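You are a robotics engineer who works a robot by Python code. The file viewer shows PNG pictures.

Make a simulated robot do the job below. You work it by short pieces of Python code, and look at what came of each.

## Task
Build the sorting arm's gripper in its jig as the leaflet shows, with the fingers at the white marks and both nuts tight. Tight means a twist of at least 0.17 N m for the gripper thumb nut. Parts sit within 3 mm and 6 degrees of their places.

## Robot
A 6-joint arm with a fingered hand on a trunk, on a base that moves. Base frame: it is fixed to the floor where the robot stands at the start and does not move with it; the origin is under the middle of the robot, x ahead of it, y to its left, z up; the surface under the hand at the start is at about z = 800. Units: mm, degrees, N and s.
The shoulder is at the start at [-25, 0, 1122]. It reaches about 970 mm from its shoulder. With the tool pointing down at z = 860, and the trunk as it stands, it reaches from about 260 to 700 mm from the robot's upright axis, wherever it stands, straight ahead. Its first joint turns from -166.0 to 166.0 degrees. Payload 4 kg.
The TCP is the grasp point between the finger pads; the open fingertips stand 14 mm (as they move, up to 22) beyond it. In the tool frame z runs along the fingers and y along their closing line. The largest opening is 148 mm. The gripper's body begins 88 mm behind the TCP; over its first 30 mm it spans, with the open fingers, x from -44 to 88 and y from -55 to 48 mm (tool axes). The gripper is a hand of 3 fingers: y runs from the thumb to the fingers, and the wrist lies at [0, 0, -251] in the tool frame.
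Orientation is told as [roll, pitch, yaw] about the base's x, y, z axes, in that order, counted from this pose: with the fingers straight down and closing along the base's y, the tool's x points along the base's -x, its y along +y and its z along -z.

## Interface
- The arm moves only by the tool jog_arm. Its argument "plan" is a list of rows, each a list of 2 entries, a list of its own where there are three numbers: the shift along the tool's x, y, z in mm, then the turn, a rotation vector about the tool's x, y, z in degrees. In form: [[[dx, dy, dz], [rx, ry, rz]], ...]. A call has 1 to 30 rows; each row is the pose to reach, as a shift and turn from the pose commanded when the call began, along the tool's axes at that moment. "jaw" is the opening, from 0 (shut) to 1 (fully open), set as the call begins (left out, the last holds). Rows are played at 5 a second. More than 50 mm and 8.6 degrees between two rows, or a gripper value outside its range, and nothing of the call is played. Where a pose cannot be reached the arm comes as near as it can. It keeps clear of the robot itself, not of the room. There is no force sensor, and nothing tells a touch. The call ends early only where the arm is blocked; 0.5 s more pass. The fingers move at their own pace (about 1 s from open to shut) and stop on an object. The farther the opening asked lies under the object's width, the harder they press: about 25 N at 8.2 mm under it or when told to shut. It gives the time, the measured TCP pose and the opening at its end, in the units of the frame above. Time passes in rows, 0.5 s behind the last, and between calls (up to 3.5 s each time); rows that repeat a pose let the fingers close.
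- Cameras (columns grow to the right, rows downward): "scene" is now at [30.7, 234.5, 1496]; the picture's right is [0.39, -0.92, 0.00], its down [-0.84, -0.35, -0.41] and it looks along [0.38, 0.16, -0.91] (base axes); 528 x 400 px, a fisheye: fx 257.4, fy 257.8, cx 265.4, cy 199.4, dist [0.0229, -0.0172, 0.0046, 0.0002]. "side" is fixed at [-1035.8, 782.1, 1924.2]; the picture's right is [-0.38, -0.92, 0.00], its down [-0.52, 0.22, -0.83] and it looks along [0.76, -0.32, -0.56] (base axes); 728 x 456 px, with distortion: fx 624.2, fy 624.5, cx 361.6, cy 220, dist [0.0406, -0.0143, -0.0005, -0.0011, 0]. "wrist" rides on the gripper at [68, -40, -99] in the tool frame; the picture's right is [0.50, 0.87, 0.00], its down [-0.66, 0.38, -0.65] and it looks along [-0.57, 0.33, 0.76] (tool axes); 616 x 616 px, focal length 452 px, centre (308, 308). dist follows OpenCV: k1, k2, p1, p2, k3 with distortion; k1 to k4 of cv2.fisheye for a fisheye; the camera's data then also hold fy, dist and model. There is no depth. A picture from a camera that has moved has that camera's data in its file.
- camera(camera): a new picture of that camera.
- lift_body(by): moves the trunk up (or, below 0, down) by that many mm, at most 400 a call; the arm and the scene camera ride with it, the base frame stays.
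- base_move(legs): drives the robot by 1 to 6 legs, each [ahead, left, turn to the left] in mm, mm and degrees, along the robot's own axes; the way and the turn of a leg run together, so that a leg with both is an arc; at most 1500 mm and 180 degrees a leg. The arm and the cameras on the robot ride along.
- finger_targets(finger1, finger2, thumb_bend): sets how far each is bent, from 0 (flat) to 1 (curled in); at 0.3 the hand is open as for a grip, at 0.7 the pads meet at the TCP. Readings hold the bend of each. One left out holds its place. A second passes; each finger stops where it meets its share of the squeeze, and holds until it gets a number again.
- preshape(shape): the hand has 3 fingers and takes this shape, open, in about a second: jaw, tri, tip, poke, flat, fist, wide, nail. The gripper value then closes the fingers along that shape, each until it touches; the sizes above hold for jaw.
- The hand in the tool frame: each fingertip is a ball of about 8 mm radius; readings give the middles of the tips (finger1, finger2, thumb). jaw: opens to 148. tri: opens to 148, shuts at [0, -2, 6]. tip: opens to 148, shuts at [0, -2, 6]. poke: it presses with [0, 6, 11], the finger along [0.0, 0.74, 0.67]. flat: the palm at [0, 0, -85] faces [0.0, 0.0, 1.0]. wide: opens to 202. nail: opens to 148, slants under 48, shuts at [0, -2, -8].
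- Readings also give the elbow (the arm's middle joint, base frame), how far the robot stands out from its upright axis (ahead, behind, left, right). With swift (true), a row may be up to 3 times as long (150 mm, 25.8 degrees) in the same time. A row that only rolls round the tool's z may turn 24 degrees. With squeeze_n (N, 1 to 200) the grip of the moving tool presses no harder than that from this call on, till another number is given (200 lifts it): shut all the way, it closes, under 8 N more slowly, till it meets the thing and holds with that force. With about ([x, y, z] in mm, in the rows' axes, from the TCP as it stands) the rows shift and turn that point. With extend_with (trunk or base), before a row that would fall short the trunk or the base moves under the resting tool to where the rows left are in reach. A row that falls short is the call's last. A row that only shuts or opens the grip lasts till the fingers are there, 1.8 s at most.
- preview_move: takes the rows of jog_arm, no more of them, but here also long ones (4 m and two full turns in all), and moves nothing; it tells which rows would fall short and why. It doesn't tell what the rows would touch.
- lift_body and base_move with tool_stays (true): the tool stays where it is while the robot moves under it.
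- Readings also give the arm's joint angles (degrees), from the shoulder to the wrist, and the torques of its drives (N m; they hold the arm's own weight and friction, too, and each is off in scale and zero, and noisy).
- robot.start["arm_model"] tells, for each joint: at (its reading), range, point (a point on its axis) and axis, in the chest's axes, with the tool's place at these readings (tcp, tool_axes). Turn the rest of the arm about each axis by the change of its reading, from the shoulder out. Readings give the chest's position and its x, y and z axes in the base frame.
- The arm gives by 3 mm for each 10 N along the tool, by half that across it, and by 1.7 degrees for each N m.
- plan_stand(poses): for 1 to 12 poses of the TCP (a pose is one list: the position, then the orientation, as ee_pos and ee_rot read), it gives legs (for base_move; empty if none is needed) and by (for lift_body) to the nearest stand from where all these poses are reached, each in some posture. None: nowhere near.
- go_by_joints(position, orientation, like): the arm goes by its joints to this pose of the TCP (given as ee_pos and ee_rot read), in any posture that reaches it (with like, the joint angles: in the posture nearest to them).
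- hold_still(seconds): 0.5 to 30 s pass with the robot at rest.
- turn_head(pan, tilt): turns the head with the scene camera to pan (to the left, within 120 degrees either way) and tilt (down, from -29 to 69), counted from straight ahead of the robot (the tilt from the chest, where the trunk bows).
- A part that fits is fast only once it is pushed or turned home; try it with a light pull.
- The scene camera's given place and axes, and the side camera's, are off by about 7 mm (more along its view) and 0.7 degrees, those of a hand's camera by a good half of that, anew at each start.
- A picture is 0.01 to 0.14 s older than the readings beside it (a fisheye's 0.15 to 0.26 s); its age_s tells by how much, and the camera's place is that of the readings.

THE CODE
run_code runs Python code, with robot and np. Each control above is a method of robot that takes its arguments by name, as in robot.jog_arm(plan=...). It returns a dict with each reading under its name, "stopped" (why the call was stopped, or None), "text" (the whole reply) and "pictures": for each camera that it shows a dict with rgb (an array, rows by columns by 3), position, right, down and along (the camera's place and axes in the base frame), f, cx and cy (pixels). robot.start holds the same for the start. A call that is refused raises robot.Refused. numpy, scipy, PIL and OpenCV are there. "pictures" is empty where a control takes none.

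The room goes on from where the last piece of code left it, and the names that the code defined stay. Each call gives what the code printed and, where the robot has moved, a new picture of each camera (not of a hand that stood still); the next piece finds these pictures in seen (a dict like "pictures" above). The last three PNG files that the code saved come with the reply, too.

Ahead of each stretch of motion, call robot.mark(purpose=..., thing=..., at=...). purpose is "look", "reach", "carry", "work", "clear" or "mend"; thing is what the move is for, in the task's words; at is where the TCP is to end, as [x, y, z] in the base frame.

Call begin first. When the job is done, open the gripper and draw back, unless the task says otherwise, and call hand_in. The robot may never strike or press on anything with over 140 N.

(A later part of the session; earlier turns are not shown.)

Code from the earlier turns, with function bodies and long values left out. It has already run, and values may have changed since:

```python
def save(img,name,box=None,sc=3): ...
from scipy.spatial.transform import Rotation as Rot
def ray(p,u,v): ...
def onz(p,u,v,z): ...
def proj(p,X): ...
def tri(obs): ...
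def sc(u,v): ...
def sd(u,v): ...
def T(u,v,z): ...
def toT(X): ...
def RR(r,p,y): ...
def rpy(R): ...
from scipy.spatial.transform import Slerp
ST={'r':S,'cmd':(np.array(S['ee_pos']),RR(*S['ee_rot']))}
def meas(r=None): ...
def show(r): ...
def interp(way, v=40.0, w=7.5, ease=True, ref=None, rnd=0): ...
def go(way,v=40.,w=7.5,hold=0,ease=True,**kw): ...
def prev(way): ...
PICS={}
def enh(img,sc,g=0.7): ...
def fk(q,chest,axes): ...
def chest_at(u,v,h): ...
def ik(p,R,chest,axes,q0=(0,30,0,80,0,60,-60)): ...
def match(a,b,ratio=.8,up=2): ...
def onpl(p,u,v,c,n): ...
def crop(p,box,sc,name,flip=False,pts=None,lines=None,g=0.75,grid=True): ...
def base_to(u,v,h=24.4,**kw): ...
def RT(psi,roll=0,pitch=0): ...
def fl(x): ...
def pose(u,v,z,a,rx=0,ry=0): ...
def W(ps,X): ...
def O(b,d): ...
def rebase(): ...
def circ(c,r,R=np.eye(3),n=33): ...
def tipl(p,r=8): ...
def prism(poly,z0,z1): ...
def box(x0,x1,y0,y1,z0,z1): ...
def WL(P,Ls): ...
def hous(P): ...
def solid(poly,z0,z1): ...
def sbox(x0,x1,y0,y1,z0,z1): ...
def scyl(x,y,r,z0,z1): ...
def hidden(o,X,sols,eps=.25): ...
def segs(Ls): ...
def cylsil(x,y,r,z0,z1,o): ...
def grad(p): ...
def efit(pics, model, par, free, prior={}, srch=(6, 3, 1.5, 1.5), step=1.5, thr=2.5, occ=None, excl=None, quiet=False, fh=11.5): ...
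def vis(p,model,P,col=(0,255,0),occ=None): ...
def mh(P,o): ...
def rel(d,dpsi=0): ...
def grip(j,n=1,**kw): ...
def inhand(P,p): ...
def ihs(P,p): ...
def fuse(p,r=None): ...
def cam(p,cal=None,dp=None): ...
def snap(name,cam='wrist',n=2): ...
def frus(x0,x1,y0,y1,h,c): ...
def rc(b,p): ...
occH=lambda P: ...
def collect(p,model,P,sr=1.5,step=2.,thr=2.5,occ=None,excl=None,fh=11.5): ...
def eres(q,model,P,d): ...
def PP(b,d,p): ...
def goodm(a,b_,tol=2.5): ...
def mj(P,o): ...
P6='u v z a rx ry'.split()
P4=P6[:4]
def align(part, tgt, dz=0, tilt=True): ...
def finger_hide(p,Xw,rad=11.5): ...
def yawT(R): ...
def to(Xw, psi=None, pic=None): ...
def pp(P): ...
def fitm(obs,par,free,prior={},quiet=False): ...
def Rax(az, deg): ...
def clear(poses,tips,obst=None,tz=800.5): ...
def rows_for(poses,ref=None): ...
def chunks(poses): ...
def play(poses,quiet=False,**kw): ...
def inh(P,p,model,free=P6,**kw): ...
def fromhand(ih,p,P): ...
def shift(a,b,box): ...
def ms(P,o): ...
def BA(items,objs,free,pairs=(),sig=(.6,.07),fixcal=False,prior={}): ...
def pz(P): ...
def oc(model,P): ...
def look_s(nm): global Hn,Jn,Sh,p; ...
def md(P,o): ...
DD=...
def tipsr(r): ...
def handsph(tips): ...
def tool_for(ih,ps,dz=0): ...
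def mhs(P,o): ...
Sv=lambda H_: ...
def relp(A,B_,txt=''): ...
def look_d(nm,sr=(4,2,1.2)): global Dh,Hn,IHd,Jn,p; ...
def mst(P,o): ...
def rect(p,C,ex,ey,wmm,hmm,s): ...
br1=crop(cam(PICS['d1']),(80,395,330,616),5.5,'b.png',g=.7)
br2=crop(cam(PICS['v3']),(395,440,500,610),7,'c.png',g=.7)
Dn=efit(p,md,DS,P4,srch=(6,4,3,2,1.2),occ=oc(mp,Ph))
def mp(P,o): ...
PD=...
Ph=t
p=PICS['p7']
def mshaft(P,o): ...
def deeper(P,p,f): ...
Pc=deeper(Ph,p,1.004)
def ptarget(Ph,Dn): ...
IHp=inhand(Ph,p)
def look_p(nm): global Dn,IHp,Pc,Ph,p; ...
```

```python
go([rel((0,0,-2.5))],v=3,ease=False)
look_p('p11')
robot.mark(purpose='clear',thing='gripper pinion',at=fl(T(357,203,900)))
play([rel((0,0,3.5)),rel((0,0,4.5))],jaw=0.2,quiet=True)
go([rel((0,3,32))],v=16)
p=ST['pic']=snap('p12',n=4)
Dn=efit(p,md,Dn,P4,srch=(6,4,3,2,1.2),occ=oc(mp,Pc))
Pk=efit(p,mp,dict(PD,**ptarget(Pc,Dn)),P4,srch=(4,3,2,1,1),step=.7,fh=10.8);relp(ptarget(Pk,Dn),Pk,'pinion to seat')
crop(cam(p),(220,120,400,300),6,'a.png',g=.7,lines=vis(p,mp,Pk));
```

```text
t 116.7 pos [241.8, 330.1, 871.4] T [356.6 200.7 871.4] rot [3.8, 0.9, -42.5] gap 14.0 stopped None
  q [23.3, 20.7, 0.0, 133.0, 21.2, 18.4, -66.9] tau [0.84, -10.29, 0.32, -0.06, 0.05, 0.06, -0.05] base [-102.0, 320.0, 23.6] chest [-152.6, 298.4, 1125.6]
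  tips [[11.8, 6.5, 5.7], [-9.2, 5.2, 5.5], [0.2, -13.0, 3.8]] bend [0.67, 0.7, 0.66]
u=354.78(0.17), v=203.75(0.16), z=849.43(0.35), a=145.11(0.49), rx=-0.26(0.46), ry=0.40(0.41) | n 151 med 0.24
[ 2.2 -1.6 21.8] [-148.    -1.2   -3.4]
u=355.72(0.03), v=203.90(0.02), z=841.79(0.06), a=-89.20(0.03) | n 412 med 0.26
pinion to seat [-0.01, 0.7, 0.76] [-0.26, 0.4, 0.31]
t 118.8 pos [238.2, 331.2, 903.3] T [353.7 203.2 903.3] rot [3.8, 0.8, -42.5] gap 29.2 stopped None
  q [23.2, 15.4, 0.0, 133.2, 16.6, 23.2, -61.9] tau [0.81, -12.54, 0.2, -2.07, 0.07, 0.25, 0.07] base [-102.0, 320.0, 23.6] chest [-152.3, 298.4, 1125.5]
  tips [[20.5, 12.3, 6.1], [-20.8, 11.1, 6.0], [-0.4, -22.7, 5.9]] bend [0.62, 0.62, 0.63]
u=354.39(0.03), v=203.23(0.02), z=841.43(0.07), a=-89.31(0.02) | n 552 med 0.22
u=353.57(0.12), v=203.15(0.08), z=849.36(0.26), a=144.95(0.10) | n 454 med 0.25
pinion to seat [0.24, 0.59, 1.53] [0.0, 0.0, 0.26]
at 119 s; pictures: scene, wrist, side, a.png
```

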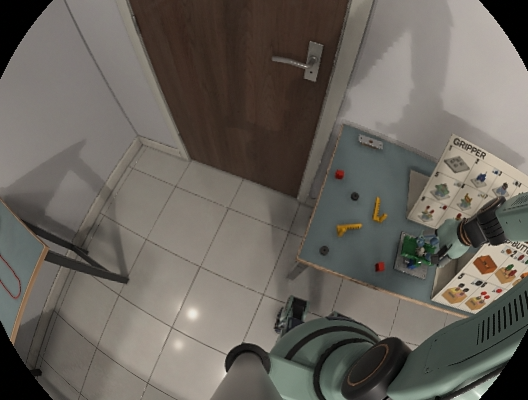

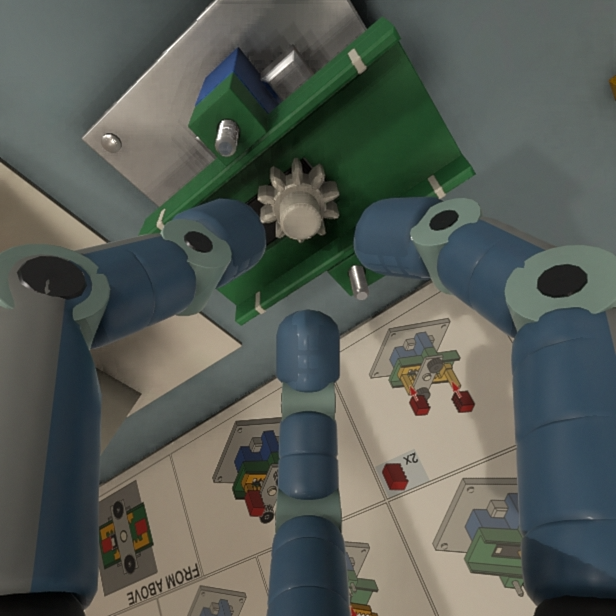

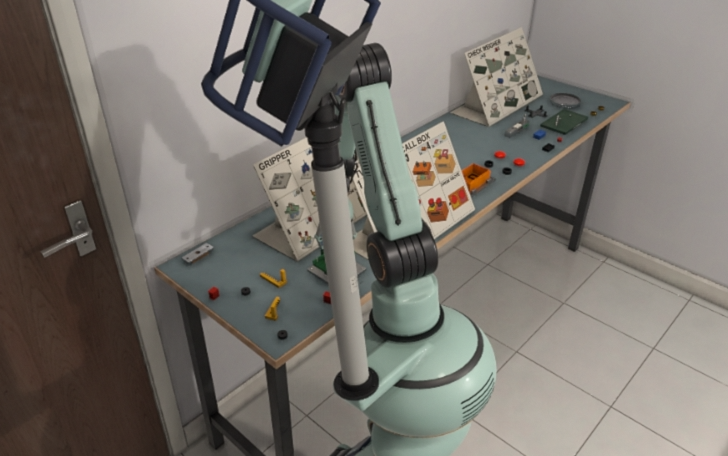

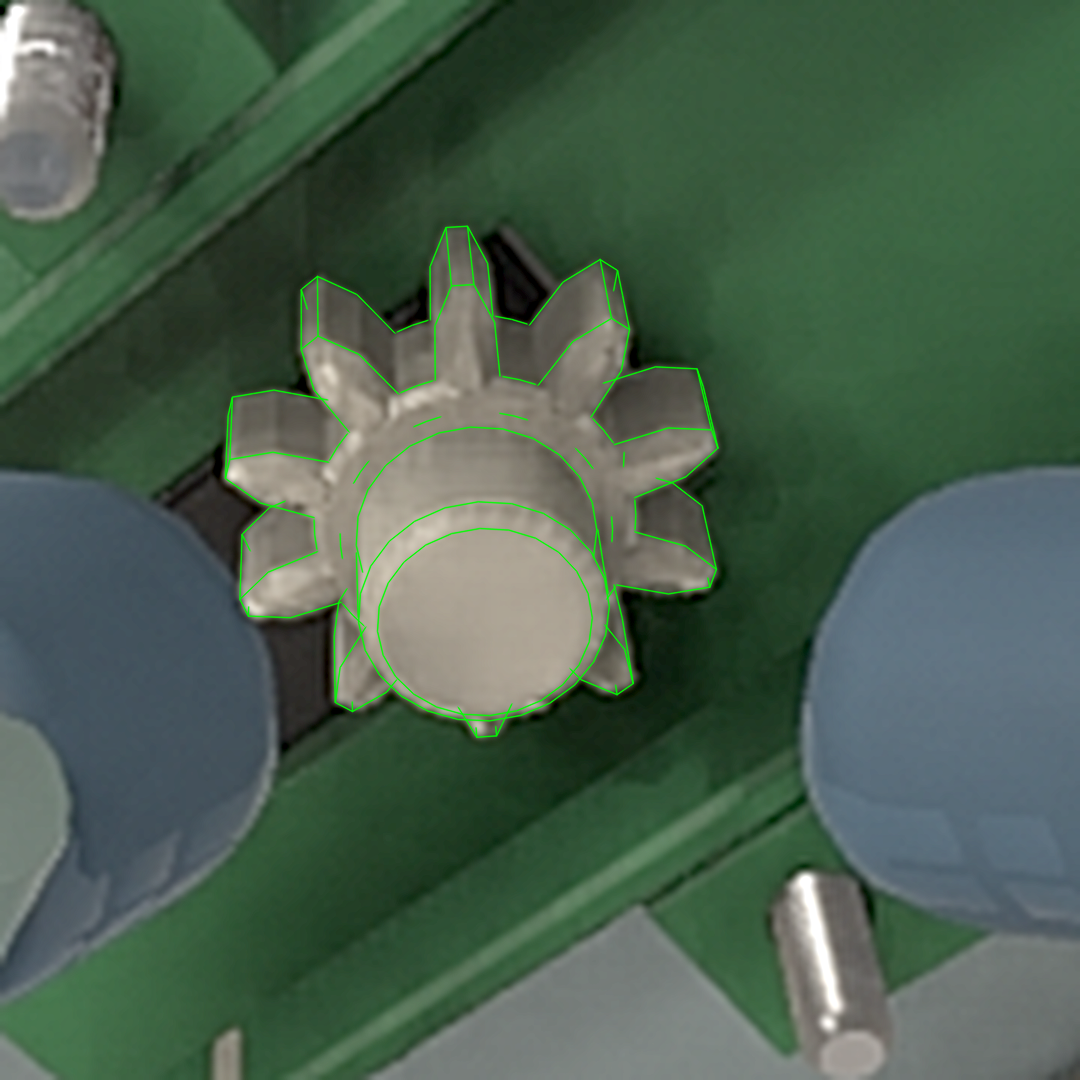

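```python
oA=PP(br1,{'x1,yo,0':(905,73),'x1,yi,0':(985,75),'x1,yo,h':(891,153),'x1,yi,h':(980,155),'-cw,yo,h':(907,560),'-cw,yi,h':(980,561),'cw,yi,h':(983,505),'t0+6*7.854,yt,h':(1036,207),'t0+3*7.854,yt,h':(1033,350),'t0,yt,h':(1029,470)},PICS['d1'])
oA+=PP(br2,{'x1,yo,0':(354,108),'x1,yi,0':(449,110),'x1,yo,h':(377,211),'x1,yi,h':(486,212),'-cw,yo,h':(134,658),'-cw,yo,0':(122,556),'cw,yc,0':(472,508),'cw,yc,h':(501,611),'t0+6*7.854,yt,h':(516,276),'t0+3*7.854,yt,h':(423,426),'t0,yt,h':(346,559),'px,py,hp-1.3':(467,1051),'px,-py,hp-1.3':(586,1054),'-px,py,hp-1.3':(428,1095)},PICS['v3'])
RD=dict(x1=70,yo=23.6,yi=15.6,h=10,cw=6,yc=-6,t0=14.5,yt=10,px=5,py=5,hp=50)
RA=fitm(oA,dict(RD,u=424,v=333,z=800.3,a=0),['u','v','a']+[k for k in RD if k not in('py',)],prior={'px':(5,.5)})
RD={k:RA[k] for k in RD};RD.update(tw=.9,tr=2.8)
oB=PP(br1,{'-cw,yo,0':(120,677),'x1,yo,0':(643,584),'x1,yo,h':(631,652),'-cw,yo,h':(93,750),'x1,yi,h':(661,688),'x1,yi,0':(674,612),'0,0,hp':(150,1138)},PICS['d1'])
RB=fitm(oB,dict(RD,u=341,v=444,z=800.3,a=-60),['u','v','a'])
def mr(P,o):
    x1,yo,yi,h,cw,yc,px,py,hp=[P[k] for k in 'x1 yo yi h cw yc px py hp'.split()]
    Ls=prism([(x1,yo),(-cw,yo),(-cw,yc),(cw,yc),(cw,yi)],0,h)[:0]
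    for z in(0,h): Ls.append(np.array([[cw+3,yi,z],[cw,yi,z],[cw,yc,z],[-cw,yc,z],[-cw,yo,z],[x1,yo,z],[x1,yi,z],[x1-4,yi,z]]))
    Ls+=[np.array([[x,y,0],[x,y,h]]) for x,y in[(cw,yc),(-cw,yc),(-cw,yo),(x1,yo),(x1,yi)]]
    sol=[sbox(-cw,x1,yi,yo,0,h),sbox(-cw,cw,yc,yi+1,0,h),sbox(-px,px,-py,py,h-1,hp-1.3),sbox(-px+1.3,px-1.3,-py+1.3,py-1.3,h,hp)]
    for k in range(7):
        x=P['t0']+k*7.854;poly=[(x-P['tr'],yi),(x-P['tw'],P['yt']),(x+P['tw'],P['yt']),(x+P['tr'],yi)]
        for z in(0,h): Ls.append(np.c_[poly,np.full(4,z)])
        Ls+=[np.array([[*poly[i],0],[*poly[i],h]]) for i in(1,2)];sol.append(solid(poly,0,h))
    Ls+=[np.array([[x,y,h+1],[x,y,hp-1.3]]) for x in(-px,px) for y in(-py,py)]+box(-px,px,-py,py,hp-1.3,hp-1.3)[:1]+box(-px+1.3,px-1.3,-py+1.3,py-1.3,hp,hp)[:1]
    return Ls,sol
RA,RB=pz(RA),pz(RB)
for it in range(2):
    fits={(k,nm):efit(PICS[k],mr,dict(RD,**P_),['u','v'],srch=(3,2,1.2),quiet=True) for k,nm,P_ in[('v1','A',RA),('v3','A',RA),('v5','A',RA),('d1','A',RA),('leafB','A',RA),('d1','B',RB)]}
    items=[(k,'D+'+nm,mr,collect(PICS[k],mr,P_,sr=1.5,step=2)) for (k,nm),P_ in fits.items()]
    cal,dp_,Os=BA(items,{'D':RD,'A':RA,'B':RB},{'D':list(RD),'A':P4,'B':P4},fixcal=True)
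    RD,RA,RB=Os['D'],Os['A'],Os['B']
crop(cam(PICS['v3']),(395,440,500,610),6,'c.png',g=.7,lines=vis(PICS['v3'],mr,dict(RD,**pz(fits['v3','A']))));
```

```text
u=421.59(0.43), v=333.06(0.29), a=2.91(0.20), x1=70.18(0.42), yo=23.58(0.36), yi=15.71(0.36), h=9.72(0.20), cw=6.24(0.30), yc=-6.92(0.35), t0=15.07(0.43), yt=10.34(0.34), px=5.10(0.38), hp=46.03(0.23) rms 0.56 worst [(10, 1.6), (13, 1.5), (15, 1.3)]
u=332.39(0.38), v=440.99(0.21), a=-63.14(0.29) rms 0.50 worst [(2, 1.5), (1, 0.7), (3, 0.6)]
cal [-0.56, 0.57, -0.8, 0.29, 0.14, 0.15] [0.0, 0.0, 0.0, 0.0, 0.0, 0.0] cost 86.4 1452 max dp 0.3
D.x1=69.98(0.20), D.yo=23.46(0.11), D.yi=15.41(0.17), D.h=9.04(0.08), D.cw=6.08(0.10), D.yc=-6.78(0.17), D.t0=14.38(0.12), D.yt=10.48(0.12), D.px=4.70(0.08), D.py=4.85(0.06), D.hp=45.33(0.16), D.tw=0.99(0.11), D.tr=3.00(0.14), A.u=422.39(0.50), A.v=333.53(0.37), A.z=801.69(0.42), A.a=2.93(0.09), B.u=335.29(1.22), B.v=440.66(0.46), B.z=802.07(0.70), B.a=-63.28(0.25)
cal [-0.56, 0.57, -0.8, 0.29, 0.14, 0.15] [0.0, 0.0, 0.0, 0.0, 0.0, 0.0] cost 79.0 1439 max dp 0.35
D.x1=69.96(0.18), D.yo=23.44(0.11), D.yi=15.39(0.17), D.h=9.03(0.08), D.cw=6.04(0.10), D.yc=-6.75(0.18), D.t0=14.29(0.12), D.yt=10.48(0.12), D.px=4.69(0.09), D.py=4.83(0.07), D.hp=45.32(0.16), D.tw=1.05(0.11), D.tr=3.04(0.14), A.u=422.57(0.50), A.v=333.60(0.37), A.z=801.75(0.42), A.a=2.94(0.09), B.u=335.46(1.21), B.v=440.78(0.45), B.z=802.05(0.70), B.a=-63.47(0.24)
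at 119 s; pictures: c.png
```

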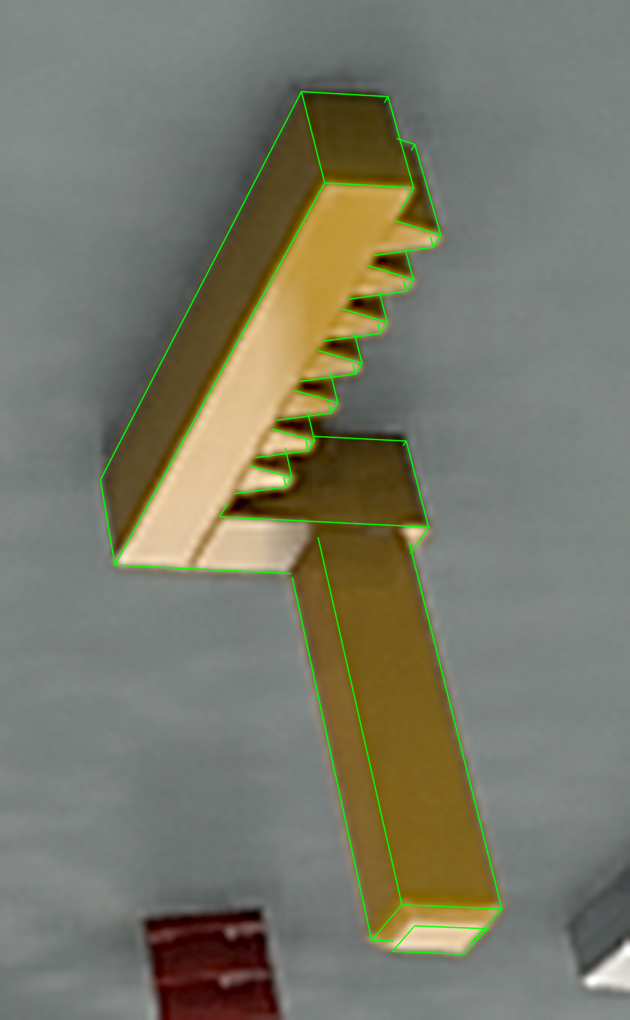

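```python
crop(cam(PICS['j1']),(140,120,300,330),4,'a.png',g=.8);
bb=crop(cam(PICS['leafB']),(330,0,410,150),6,'b.png',g=.8);
X,e=tri([(cam(PICS['leafA']),437,10),(cam(PICS['leafB']),372,127)]);print('cb corner',toT(X),e)
print('j1 bottom',toT(onz(cam(PICS['j1']),160,147,803)),'d7 base',toT(onz(cam(PICS['d7']),100,358,803)),'j2',toT(onz(cam(PICS['j2']),590,106,803)),'j5',toT(onz(cam(PICS['j5']),367,467,803)))
for nm,pins in(('p7',[(231,259),(89,286)]),('p12',[(199,242),(51,277)])):
    q=cam(PICS[nm]);e,R=PICS[nm]['ee']
    for uv in pins: print(nm,PICS[nm]['tips'][2],R.T@(onpl(q,*uv,e+R@np.array([10,0,0]),R[:,0])-e))
```

```text
cb corner [ 393.9  103.4 1054.2] [0.24, 0.24]
j1 bottom [241.7  95.2 803. ] d7 base [434.3  99.3 803. ] j2 [433.4 100.  803. ] j5 [242.3  95.7 803. ]
p7 [0.2, -13.0, 3.8] [ 10.  -25.5 -16.6]
p7 [0.2, -13.0, 3.8] [ 10.  -47.6 -40.4]
p12 [-0.4, -22.7, 5.9] [ 10.  -33.2 -15.7]
p12 [-0.4, -22.7, 5.9] [ 10.  -53.  -41.6]
at 119 s; pictures: a.png, b.png
```

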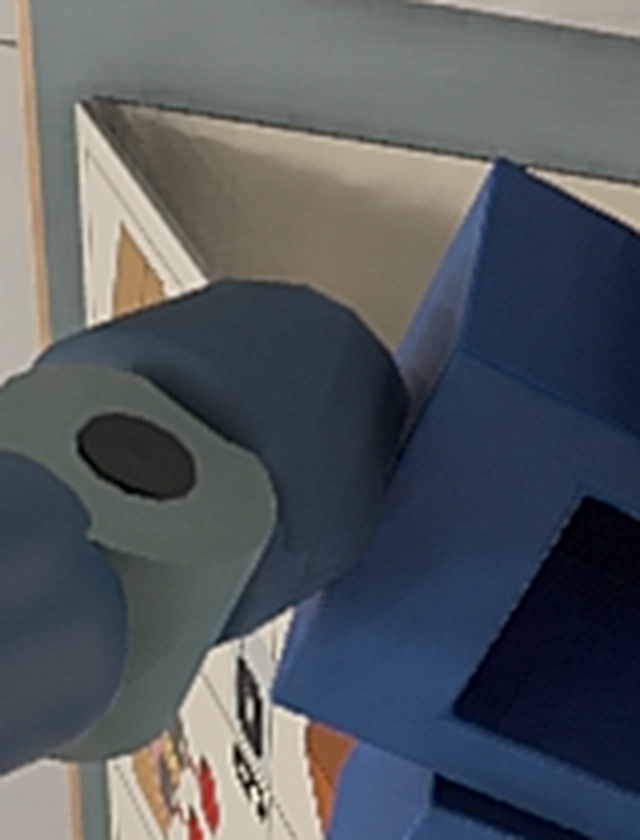

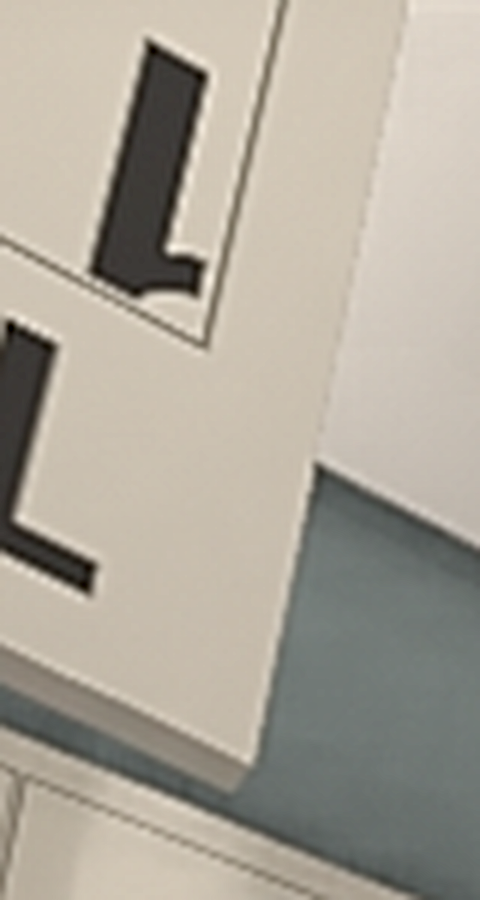

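```python
HELD=None
def handsph(tips):
    sp=[]
    for t in tips:
        t=np.array(t,float);r=np.hypot(*t[:2]);u=np.array([t[0]/r,t[1]/r,0])
        chain=[t,u*np.interp(r,[8,13,23,32,43,53,82],[22,25.5,33.2,40.7,49.7,56.2,76])+[0,0,-16.5],u*np.interp(r,[8,13,23,32,82],[45,47.6,53,57.7,76])+[0,0,-42],u*34+[0,0,-95]]
        for a,b_ in zip(chain[:-1],chain[1:]):
            for s in np.linspace(0,1,4): sp.append(np.r_[a+(b_-a)*s,12 if (s>0 or a is not chain[0]) else 10])
    for z in(-100,-115,-130):
        for a in np.arange(0,360,20): sp.append([38*np.cos(np.radians(a)),38*np.sin(np.radians(a)),z,12])
    sp+=[[0,0,-155,45],[0,0,-180,45],[0,0,-215,52],[0,0,-251,62],[72,-42,-108,22]]
    sp=np.array(sp,float)
    return np.r_[sp,HELD] if HELD is not None else sp
OBST={'padA':(514,498,18,823),'nutA':(470,431,13,813),'coverL':(690,440,22,816),'rackB':(335.5,440.8,7,848),'studF':(391.5,203.3,3,871),'studN':(319.5,203.3,3,871),'padB':(287,303,16,823),'nutB':(277,470,13,813)}
RA=dict(RD,**pz(RA));RB=dict(RD,**pz(RB))
def RTl(psi,az,deg): return Rax(az,deg)@RT(psi)
Rg=RTl(RA['a']-150,RA['a'],6);gtip=W(pp(RA),(0,0,23.8))[0];g=gtip-Rg@[0,0,5.5]
robot.mark(purpose='reach',thing='gripper rack finger',at=fl(g))
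rebase()
way=[(T(385,265,912),RT(-105)),(g+[0,0,52],Rg),(g+[0,0,38],Rg,15)]
ps_=interp(way,v=35,w=8.2);clear(ps_,tipsr(27));play(ps_,jaw=0.26)
p=ST['pic']=snap('r1',n=3)
R1_=efit(p,mr,RA,['u','v','a'],srch=(8,5,3,2,1.2));print(*ihs(R1_,p))
crop(cam(p),(150,20,520,330),3.5,'a.png',g=.7,lines=vis(p,mr,R1_));
```

```text
{'table': (49.7, 11), 'studF': (20.0, 1), 'studN': (17.4, 0), 'leafC': (53.2, 0)}
t 121.5 pos [248.5, 483.0, 869.7] T [425.8 337.2 869.7] rot [-3.1, -5.3, -122.7] gap 38.0 stopped None
  q [-1.1, 26.9, 0.0, 118.0, -0.7, 33.4, 58.2] tau [-1.41, -15.8, 0.52, -2.24, 0.16, 0.22, -0.01] base [-102.0, 320.0, 23.6] chest [-152.1, 298.4, 1125.6]
  tips [[23.8, 14.0, 6.8], [-23.0, 13.5, 5.8], [0.4, -27.1, 6.0]] bend [0.6, 0.6, 0.6]
u=421.53(0.02), v=334.38(0.04), a=2.93(0.05) | n 343 med 0.28
[ 2.1  3.6 67.2] [150.    5.3   3.1]
at 122 s; pictures: scene, wrist, side, a.png
```

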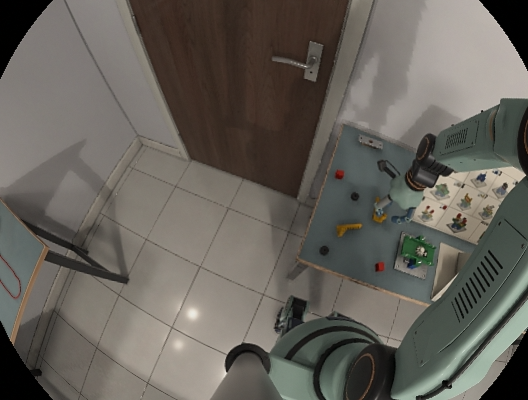

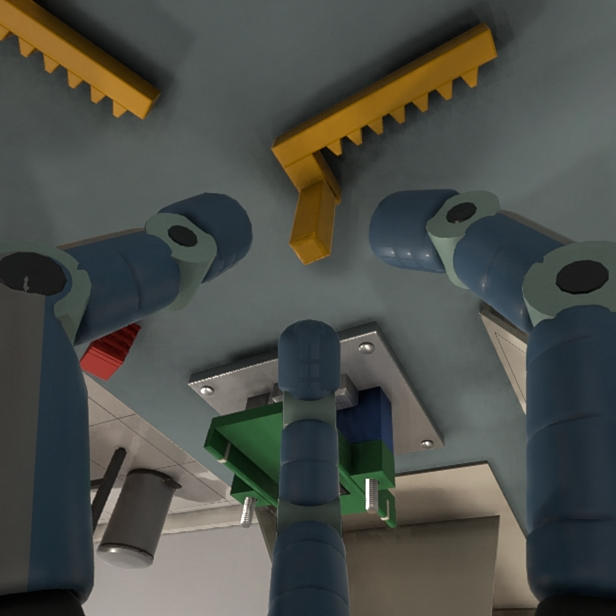

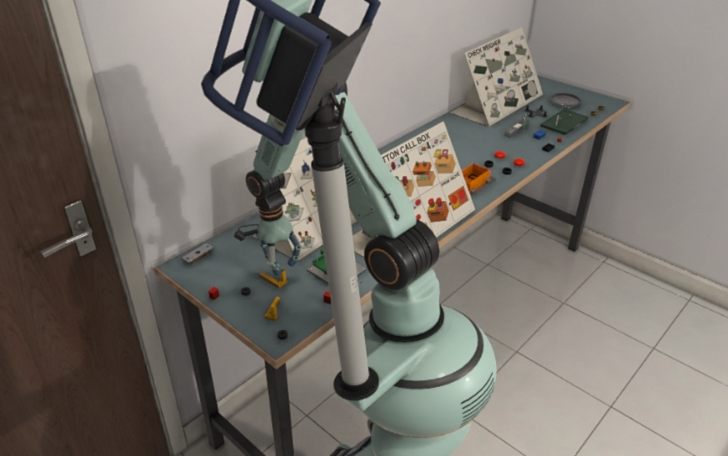

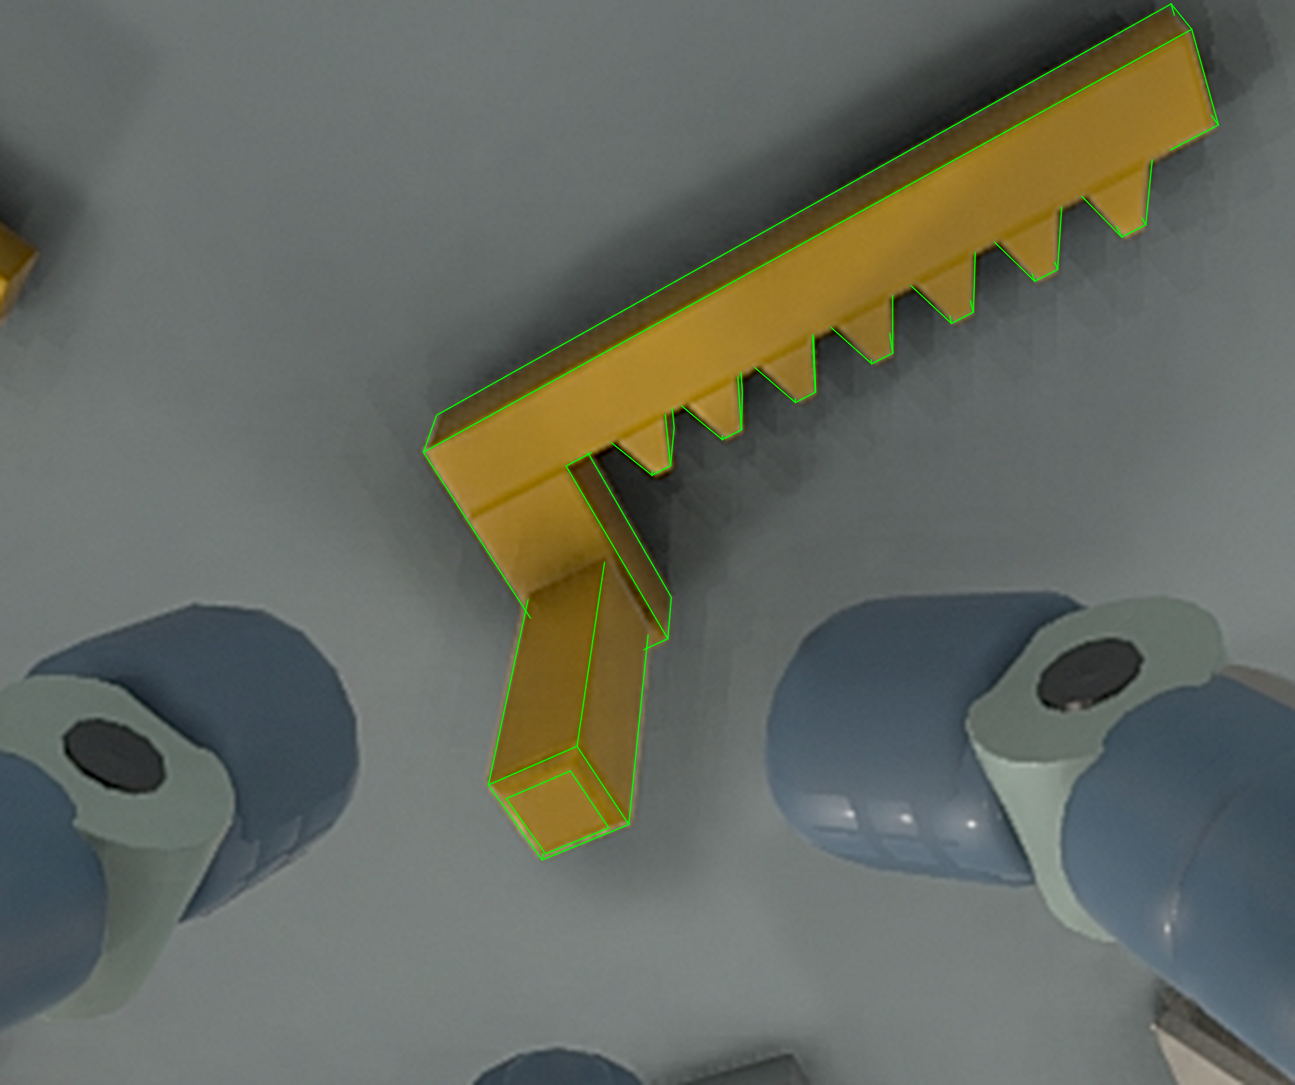

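```python
def toR(Xw,Rw,pic=None):
    p=pic or ST['pic'];e,R=p['ee'];pc,Rc=p['cmd'];return (pc+np.array(Xw)-e,Rw@R.T@Rc)
Rg=RTl(R1_['a']-150,R1_['a'],6);g=W(pp(R1_),(-.5,0,23.8))[0]-Rg@[0,0,5.5]
go([toR(g,Rg)],v=14)
p=ST['pic']=snap('r2',n=3)
R2=efit(p,mr,R1_,P4,srch=(6,3,2,1.2))
def inpart(P,p):
    a,B_=pp(P);e,R=p['ee'];return B_.T@(e+R@[0,0,5.5]-a)
t=inpart(R2,p);print('tips centre in rack',t)
if np.hypot(t[0]+.5,t[1])<3:
    grip(0.0,n=5,squeeze_n=12)
    p=ST['pic']=snap('r3',n=3)
    R3=efit(p,mr,R2,P6,srch=(10,6,3,2,1.2));print(*ihs(R3,p),inpart(R3,p))
    crop(cam(p),(200,40,570,380),3.5,'a.png',g=.7,lines=vis(p,mr,R3));
```

```text
t 122.6 pos [247.1, 477.1, 829.7] T [422.1 332.4 829.7] rot [-3.1, -5.3, -122.6] gap 38.0 stopped None
  q [-0.5, 31.8, 0.0, 118.3, -0.7, 28.2, 57.7] tau [-0.37, -17.58, 0.27, -1.4, 0.1, 0.21, -0.02] base [-102.0, 320.0, 23.6] chest [-152.0, 298.4, 1125.5]
  tips [[23.8, 14.0, 6.8], [-23.0, 13.5, 5.8], [0.4, -27.1, 6.0]] bend [0.6, 0.6, 0.6]
u=421.58(0.03), v=334.23(0.05), z=800.91(0.09), a=2.89(0.04) | n 335 med 0.26
tips centre in rack [-0.7 -1.6 23.8]
t 124.8 pos [246.8, 476.9, 829.5] T [421.8 332.4 829.5] rot [-3.1, -5.2, -122.6] gap 6.6 stopped None
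  q [-0.5, 31.8, 0.0, 118.4, -0.8, 28.1, 57.7] tau [-0.79, -16.86, 0.34, -1.8, 0.1, 0.23, -0.01] base [-102.0, 320.0, 23.6] chest [-152.1, 298.4, 1125.5]
  tips [[10.8, 5.9, 5.1], [-10.4, 7.2, 5.8], [-0.1, -11.1, 6.3]] bend [0.68, 0.68, 0.69]
u=422.91(0.04), v=332.19(0.05), z=799.72(0.14), a=8.65(0.08), rx=-0.05(0.15), ry=-0.51(0.17) | n 273 med 0.29
[ 4.   2.9 29.9] [155.6   5.7   3.3] [-2.1  0.7 24.8]
at 125 s; pictures: scene, wrist, side, a.png
```

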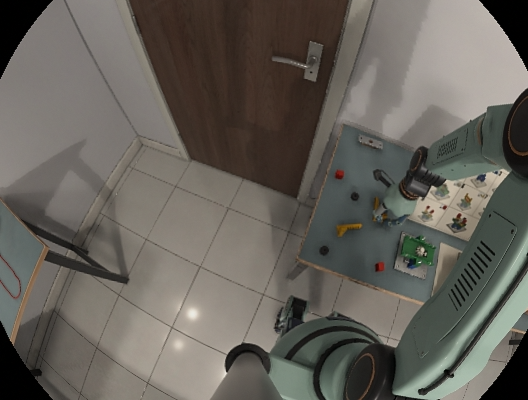

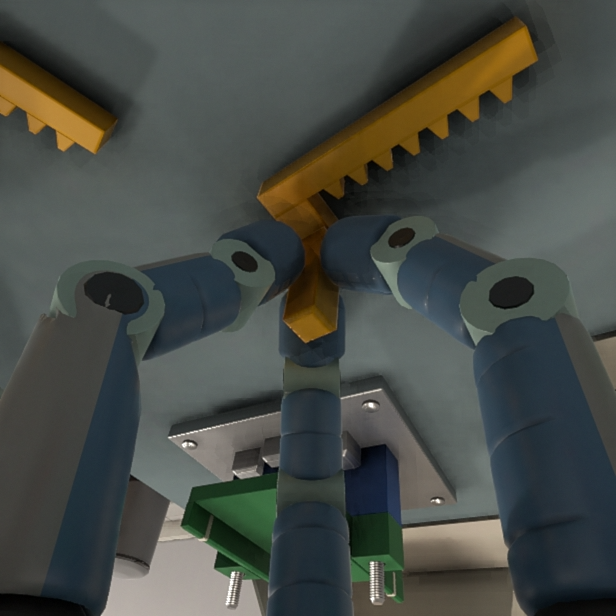

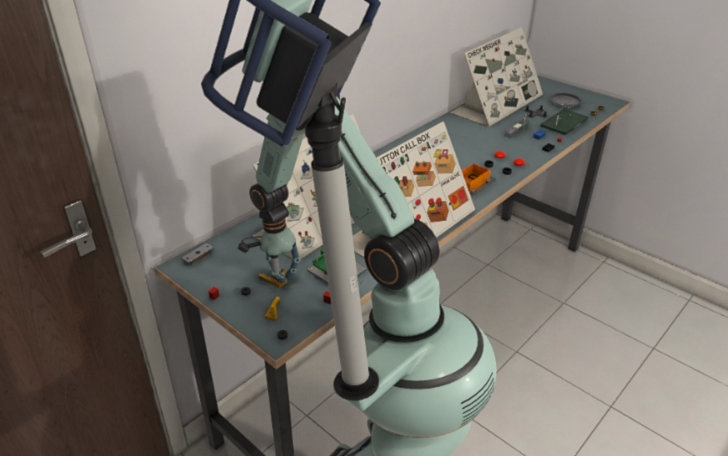

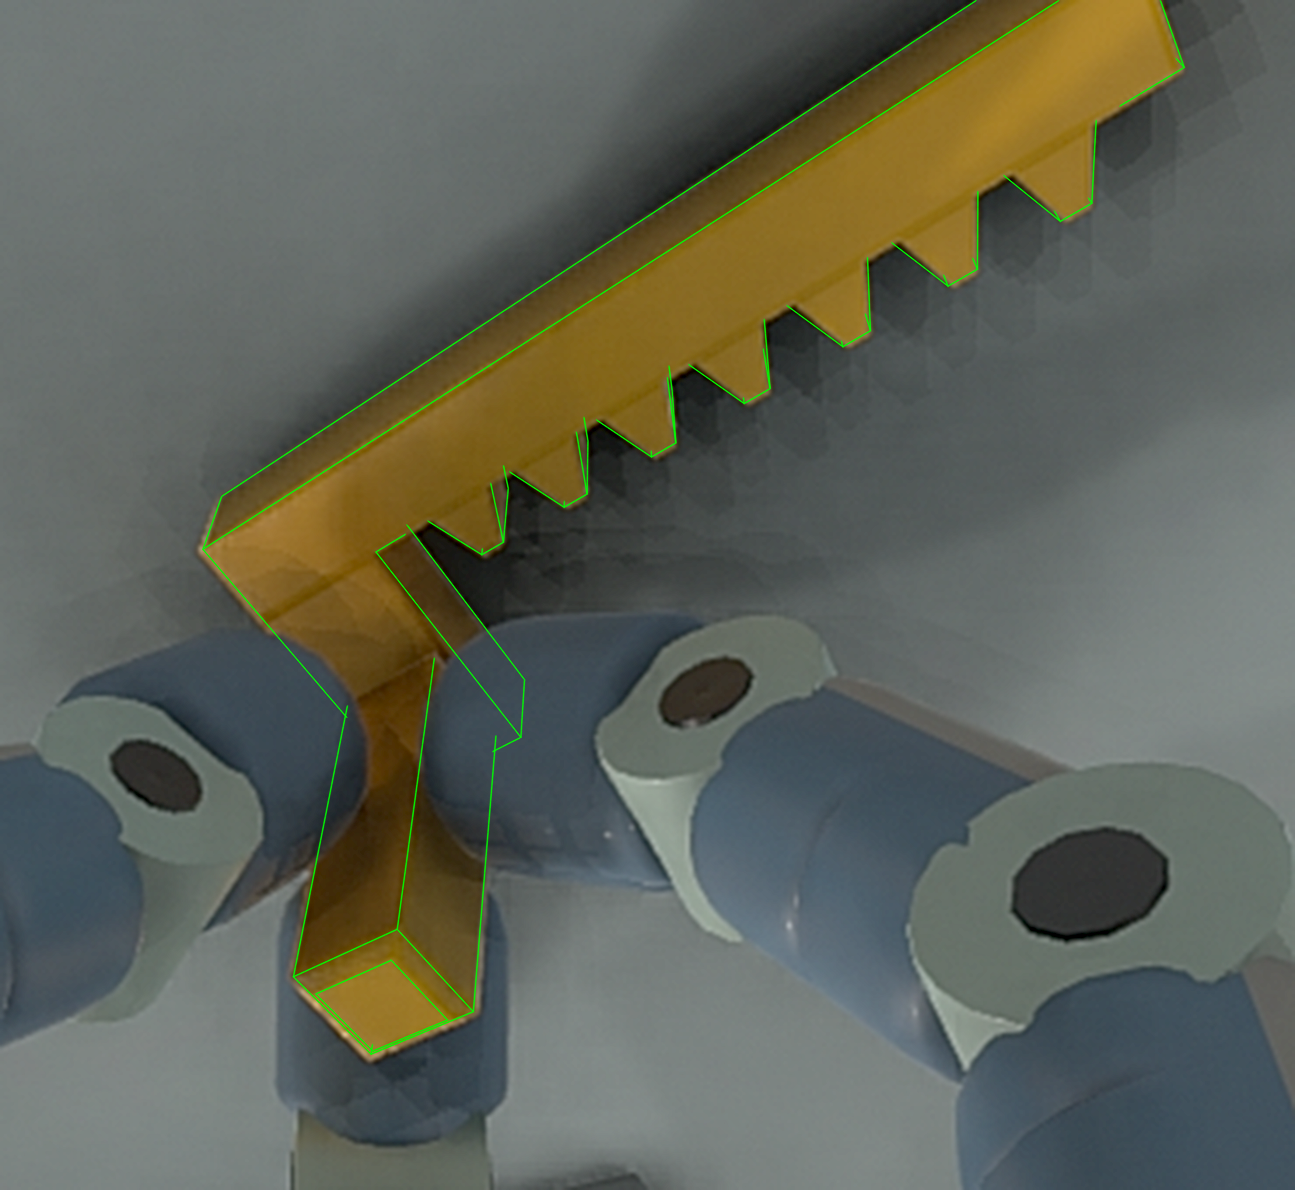

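```python
IHr=inhand(R3,PICS['r3'])
DS=dict(DD,u=355.3,v=203.6,z=841.5,a=-89.27,rx=0,ry=0)
def rtarget(Dn,side,zb=.8):
    t=toT(W(pp(Dn),(42*side-.2,-.15,6.4+zb))[0]);return dict(u=t[0],v=t[1],z=t[2],a=Dn['a']+(180 if side>0 else 0),rx=0,ry=0)
HELD=np.c_[np.array([[x,19,5] for x in(0,20,40,55,67)]+[[0,0,5]])@IHr[1].T+IHr[0],np.full(6,7.)]
Pt,Rt=tool_for(IHr,pp(rtarget(DS,1)),32);print(toT(Pt),yawT(Rt))
pc,Rc=ST['cmd'];sl=Slerp([0,1],Rot.from_matrix([Rc,Rt]))
way=[(pc+[0,0,12],Rc,12),(T(410,320,890),sl(.2).as_matrix()),(T(375,245,925),sl(.7).as_matrix()),(Pt+T(0,15,10),Rt),(Pt,Rt,12)]
ps_=interp(way,v=35,w=8);clear(ps_[2:],ST['r']['fingertips']);clear([(Pt-[0,0,32],Rt)],tipsr(22))
robot.mark(purpose='carry',thing='gripper rack finger',at=fl(Pt-[0,0,32]))
play(ps_)
p=ST['pic']=snap('r4',n=3)
Rh=efit(p,mr,fromhand(IHr,p,RD),P6,srch=(12,8,5,3,2,1.2));print(*ihs(Rh,p))
Pk=dict(PD,**ptarget(Pk,DS));Pk['z']+=.6
Dn=efit(p,md,DS,P4,srch=(6,4,3,2,1.2),occ=oc(mr,Rh)+oc(mp,Pk))
crop(cam(p),(150,0,616,400),3,'a.png',g=.7,lines=vis(p,mr,Rh)+vis(p,md,Dn,(255,0,255),occ=oc(mr,Rh)));
```

```text
[355.1 160.4 911. ] -65.19709832859817
{'table': (43.5, 0), 'nutA': (59.0, 0), 'studF': (30.3, 7), 'studN': (13.1, 11), 'leafC': (19.3, 11)}
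{'table': (46.2, 0), 'studF': (24.0, 0), 'studN': (6.8, 0), 'leafC': (20.3, 0)}
t 128.0 pos [260.2, 295.2, 912.0] T [358.9 161.3 912. ] rot [-3.3, -5.5, -40.5] gap 6.3 stopped None
  q [22.6, 16.1, 0.0, 129.4, -7.2, 25.5, -41.5] tau [-0.39, -13.92, 0.33, -2.18, -0.02, 0.19, 0.03] base [-102.0, 320.0, 23.6] chest [-151.6, 299.6, 1125.0]
  tips [[9.9, 5.5, 5.3], [-10.3, 5.2, 7.3], [-0.6, -9.8, 6.2]] bend [0.68, 0.67, 0.69]
u=358.67(0.05), v=163.71(0.05), z=881.15(0.12), a=91.01(0.08), rx=2.33(0.15), ry=-1.73(0.17) | n 264 med 0.19
[ 4.4  2.6 30.1] [156.1   8.    1.8]
u=355.43(0.03), v=204.28(0.03), z=841.22(0.09), a=-89.43(0.03) | n 377 med 0.26
at 128 s; pictures: scene, wrist, side, a.png
```

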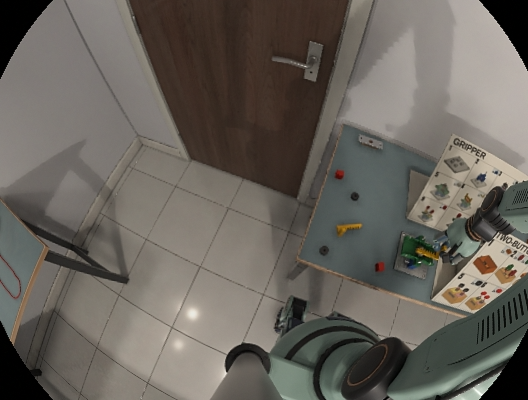

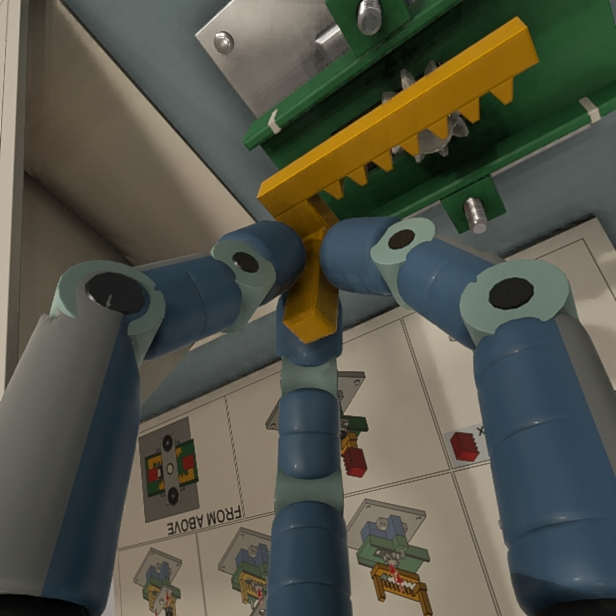

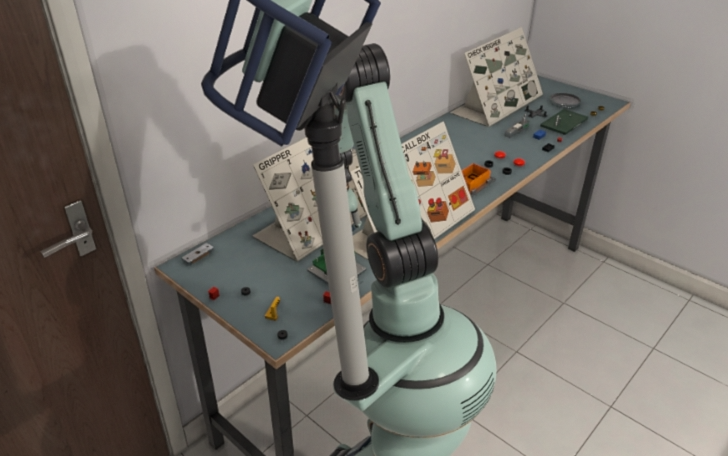

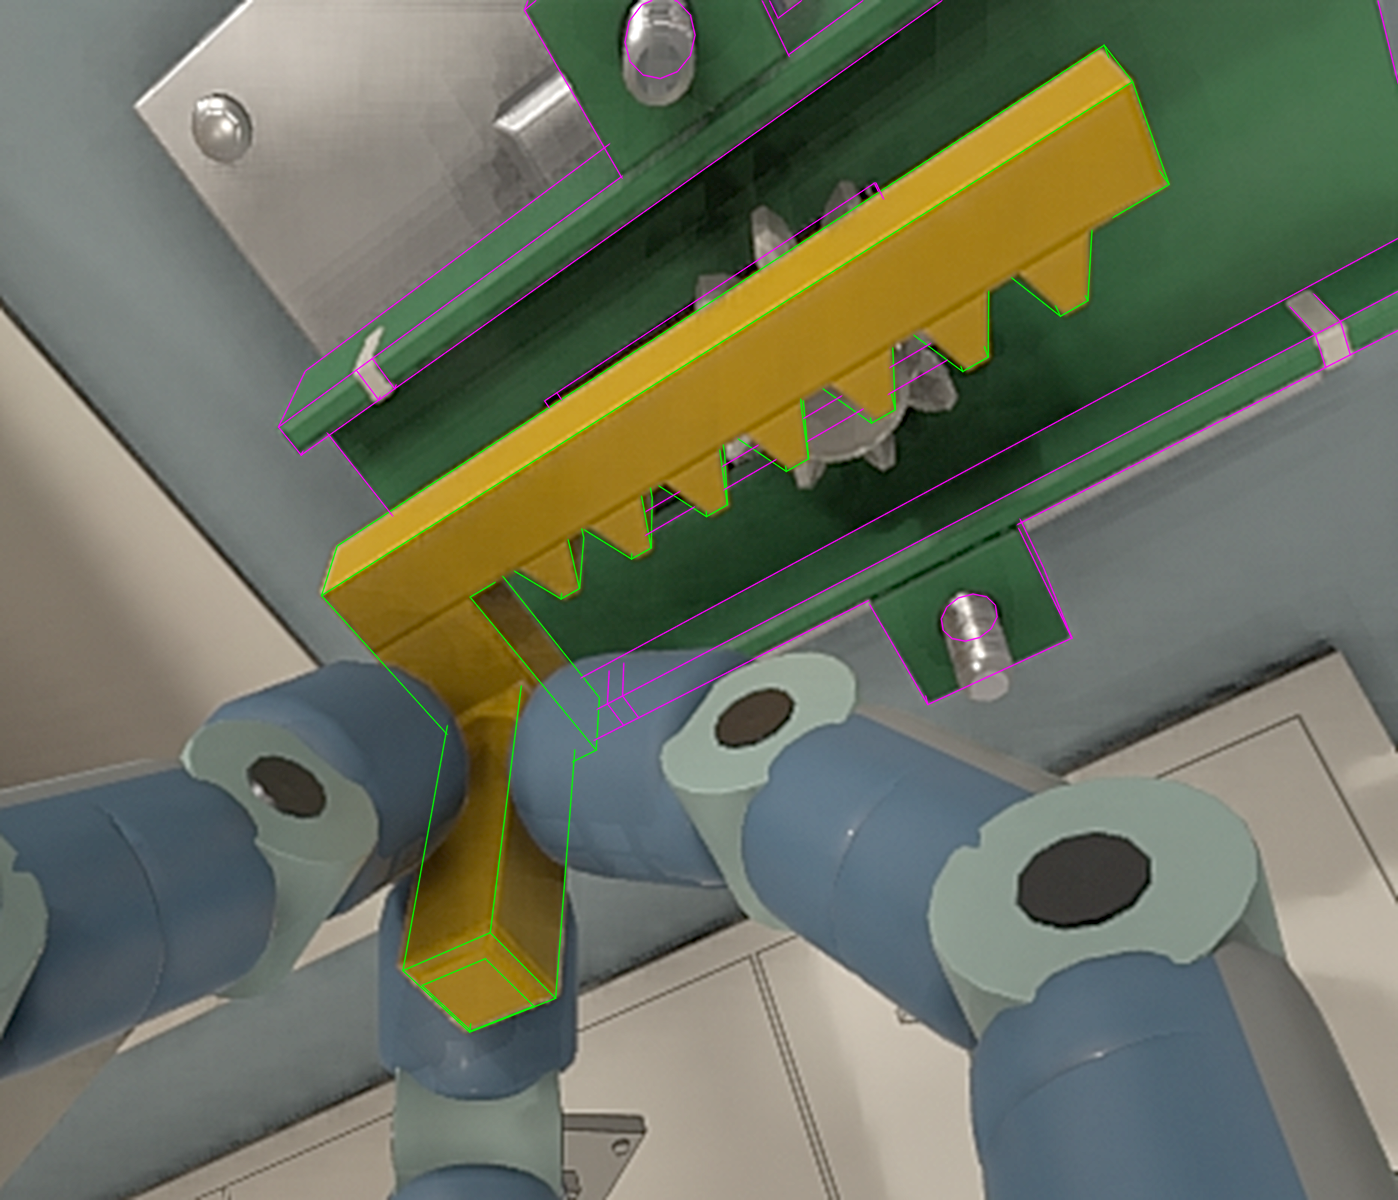

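```python
def mr(P,o):
    x1,yo,yi,h,cw,yc,px,py,hp,pc_,ht=[P[k] for k in 'x1 yo yi h cw yc px py hp pc ht'.split()];c0=P['c0'];Ls=[]
    for z in(0,h): Ls.append(np.array([[cw+3,yi,z],[cw,yi,z],[cw,yc,z],[-c0,yc,z],[-c0,yo,z],[x1,yo,z],[x1,yi,z],[x1-4,yi,z]]))
    Ls+=[np.array([[x,y,0],[x,y,h]]) for x,y in[(cw,yc),(-c0,yc),(-c0,yo),(x1,yo),(x1,yi)]]
    sol=[sbox(-c0,x1,yi,yo,0,h),sbox(-c0,cw,yc,yi+1,0,h),sbox(-px,px,-py,py,h-1,hp-pc_),sbox(-px+pc_,px-pc_,-py+pc_,py-pc_,h,hp)]
    for k in range(7):
        x=P['t0']+k*7.854;poly=[(x-P['tr'],yi),(x-P['tw'],P['yt']),(x+P['tw'],P['yt']),(x+P['tr'],yi)]
        for z in(0,ht): Ls.append(np.c_[poly,np.full(4,z)])
        Ls+=[np.array([[*poly[i],0],[*poly[i],ht]]) for i in(1,2)];sol.append(solid(poly,0,ht))
    Ls+=[np.array([[x,y,h+1],[x,y,hp-pc_]]) for x in(-px,px) for y in(-py,py)]+box(-px,px,-py,py,hp-pc_,hp-pc_)[:1]+box(-px+pc_,px-pc_,-py+pc_,py-pc_,hp,hp)[:1]
    return Ls,sol
RD.update(pc=1.4,ht=9,c0=6);RA_=pz(R2);RB_=pz(RB)
for it in range(2):
    fits={(k,nm):efit(PICS[k],mr,dict(RD,**P_),P4 if k[0]=='r' and nm=='A' else ['u','v'],srch=(4,3,2,1.2),quiet=True) for k,nm,P_ in[('v1','A',RA_),('v3','A',RA_),('d1','A',RA_),('r1','A',RA_),('r2','A',RA_),('d1','B',RB_),('r1','B',RB_)]}
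    items=[(k,'D+'+nm,mr,collect(PICS[k],mr,P_,sr=1.6,step=1.5)) for (k,nm),P_ in fits.items()]
    cal,dp_,Os=BA(items,{'D':RD,'A':RA_,'B':RB_},{'D':list(RD),'A':P4,'B':P4},fixcal=True,sig=(.8,.07))
    RD,RA_,RB_=Os['D'],Os['A'],Os['B']
for k in('r2','r3','r4'):
    t=efit(PICS[k],mr,dict(RD,**RA_) if k=='r2' else fromhand(IHr,PICS[k],RD),P6,srch=(5,3,2,1.2,1),step=1);print(k,*ihs(t,PICS[k]))
Rh=t
print('post',shift(PICS['r3'],PICS['r4'],(285,305,340,345)))
crop(cam(p),(240,150,400,360),6,'a.png',g=.7,lines=vis(p,mr,Rh));
```

```text
cal [-0.56, 0.57, -0.8, 0.29, 0.14, 0.15] [0.0, 0.0, 0.0, 0.0, 0.0, 0.0] cost 131.6 2121 max dp 0.62
D.x1=69.91(0.15), D.yo=23.36(0.12), D.yi=15.19(0.14), D.h=9.17(0.06), D.cw=5.93(0.11), D.yc=-6.64(0.18), D.t0=14.39(0.12), D.yt=10.43(0.14), D.px=4.82(0.04), D.py=4.68(0.04), D.hp=45.48(0.16), D.tw=1.01(0.04), D.tr=2.74(0.06), D.pc=0.98(0.09), D.ht=9.30(0.09), D.c0=6.21(0.12), A.u=421.84(0.44), A.v=333.63(0.40), A.z=800.78(0.43), A.a=2.89(0.06), B.u=334.33(0.52), B.v=440.92(0.40), B.z=800.93(0.47), B.a=-63.73(0.14)
cal [-0.56, 0.57, -0.8, 0.29, 0.14, 0.15] [0.0, 0.0, 0.0, 0.0, 0.0, 0.0] cost 130.2 2163 max dp 0.62
D.x1=69.92(0.13), D.yo=23.43(0.11), D.yi=15.25(0.13), D.h=9.18(0.06), D.cw=5.96(0.11), D.yc=-6.60(0.17), D.t0=14.42(0.11), D.yt=10.47(0.13), D.px=4.85(0.04), D.py=4.66(0.04), D.hp=45.46(0.15), D.tw=1.00(0.04), D.tr=2.73(0.05), D.pc=0.90(0.06), D.ht=9.30(0.09), D.c0=6.17(0.11), A.u=421.82(0.44), A.v=333.59(0.40), A.z=800.79(0.43), A.a=2.88(0.05), B.u=334.32(0.51), B.v=440.94(0.40), B.z=800.96(0.46), B.a=-63.73(0.14)
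u=421.51(0.02), v=334.06(0.03), z=800.28(0.08), a=2.91(0.05), rx=0.03(0.11), ry=-0.12(0.09) | n 527 med 0.19
r2 [ 3.5  0.4 29.7] [149.9   5.4   3.1]
u=422.77(0.04), v=332.38(0.04), z=800.31(0.12), a=8.50(0.07), rx=-0.18(0.12), ry=-0.08(0.14) | n 433 med 0.24
r3 [ 4.   2.6 29.3] [155.5   5.2   3.3]
u=358.74(0.04), v=163.68(0.03), z=880.99(0.09), a=90.92(0.06), rx=2.03(0.12), ry=-1.50(0.13) | n 412 med 0.19
r4 [ 4.3  2.7 30.2] [156.    7.7   2. ]
post (-0.39, 1.45, 0.901)
at 128 s; pictures: a.png
```

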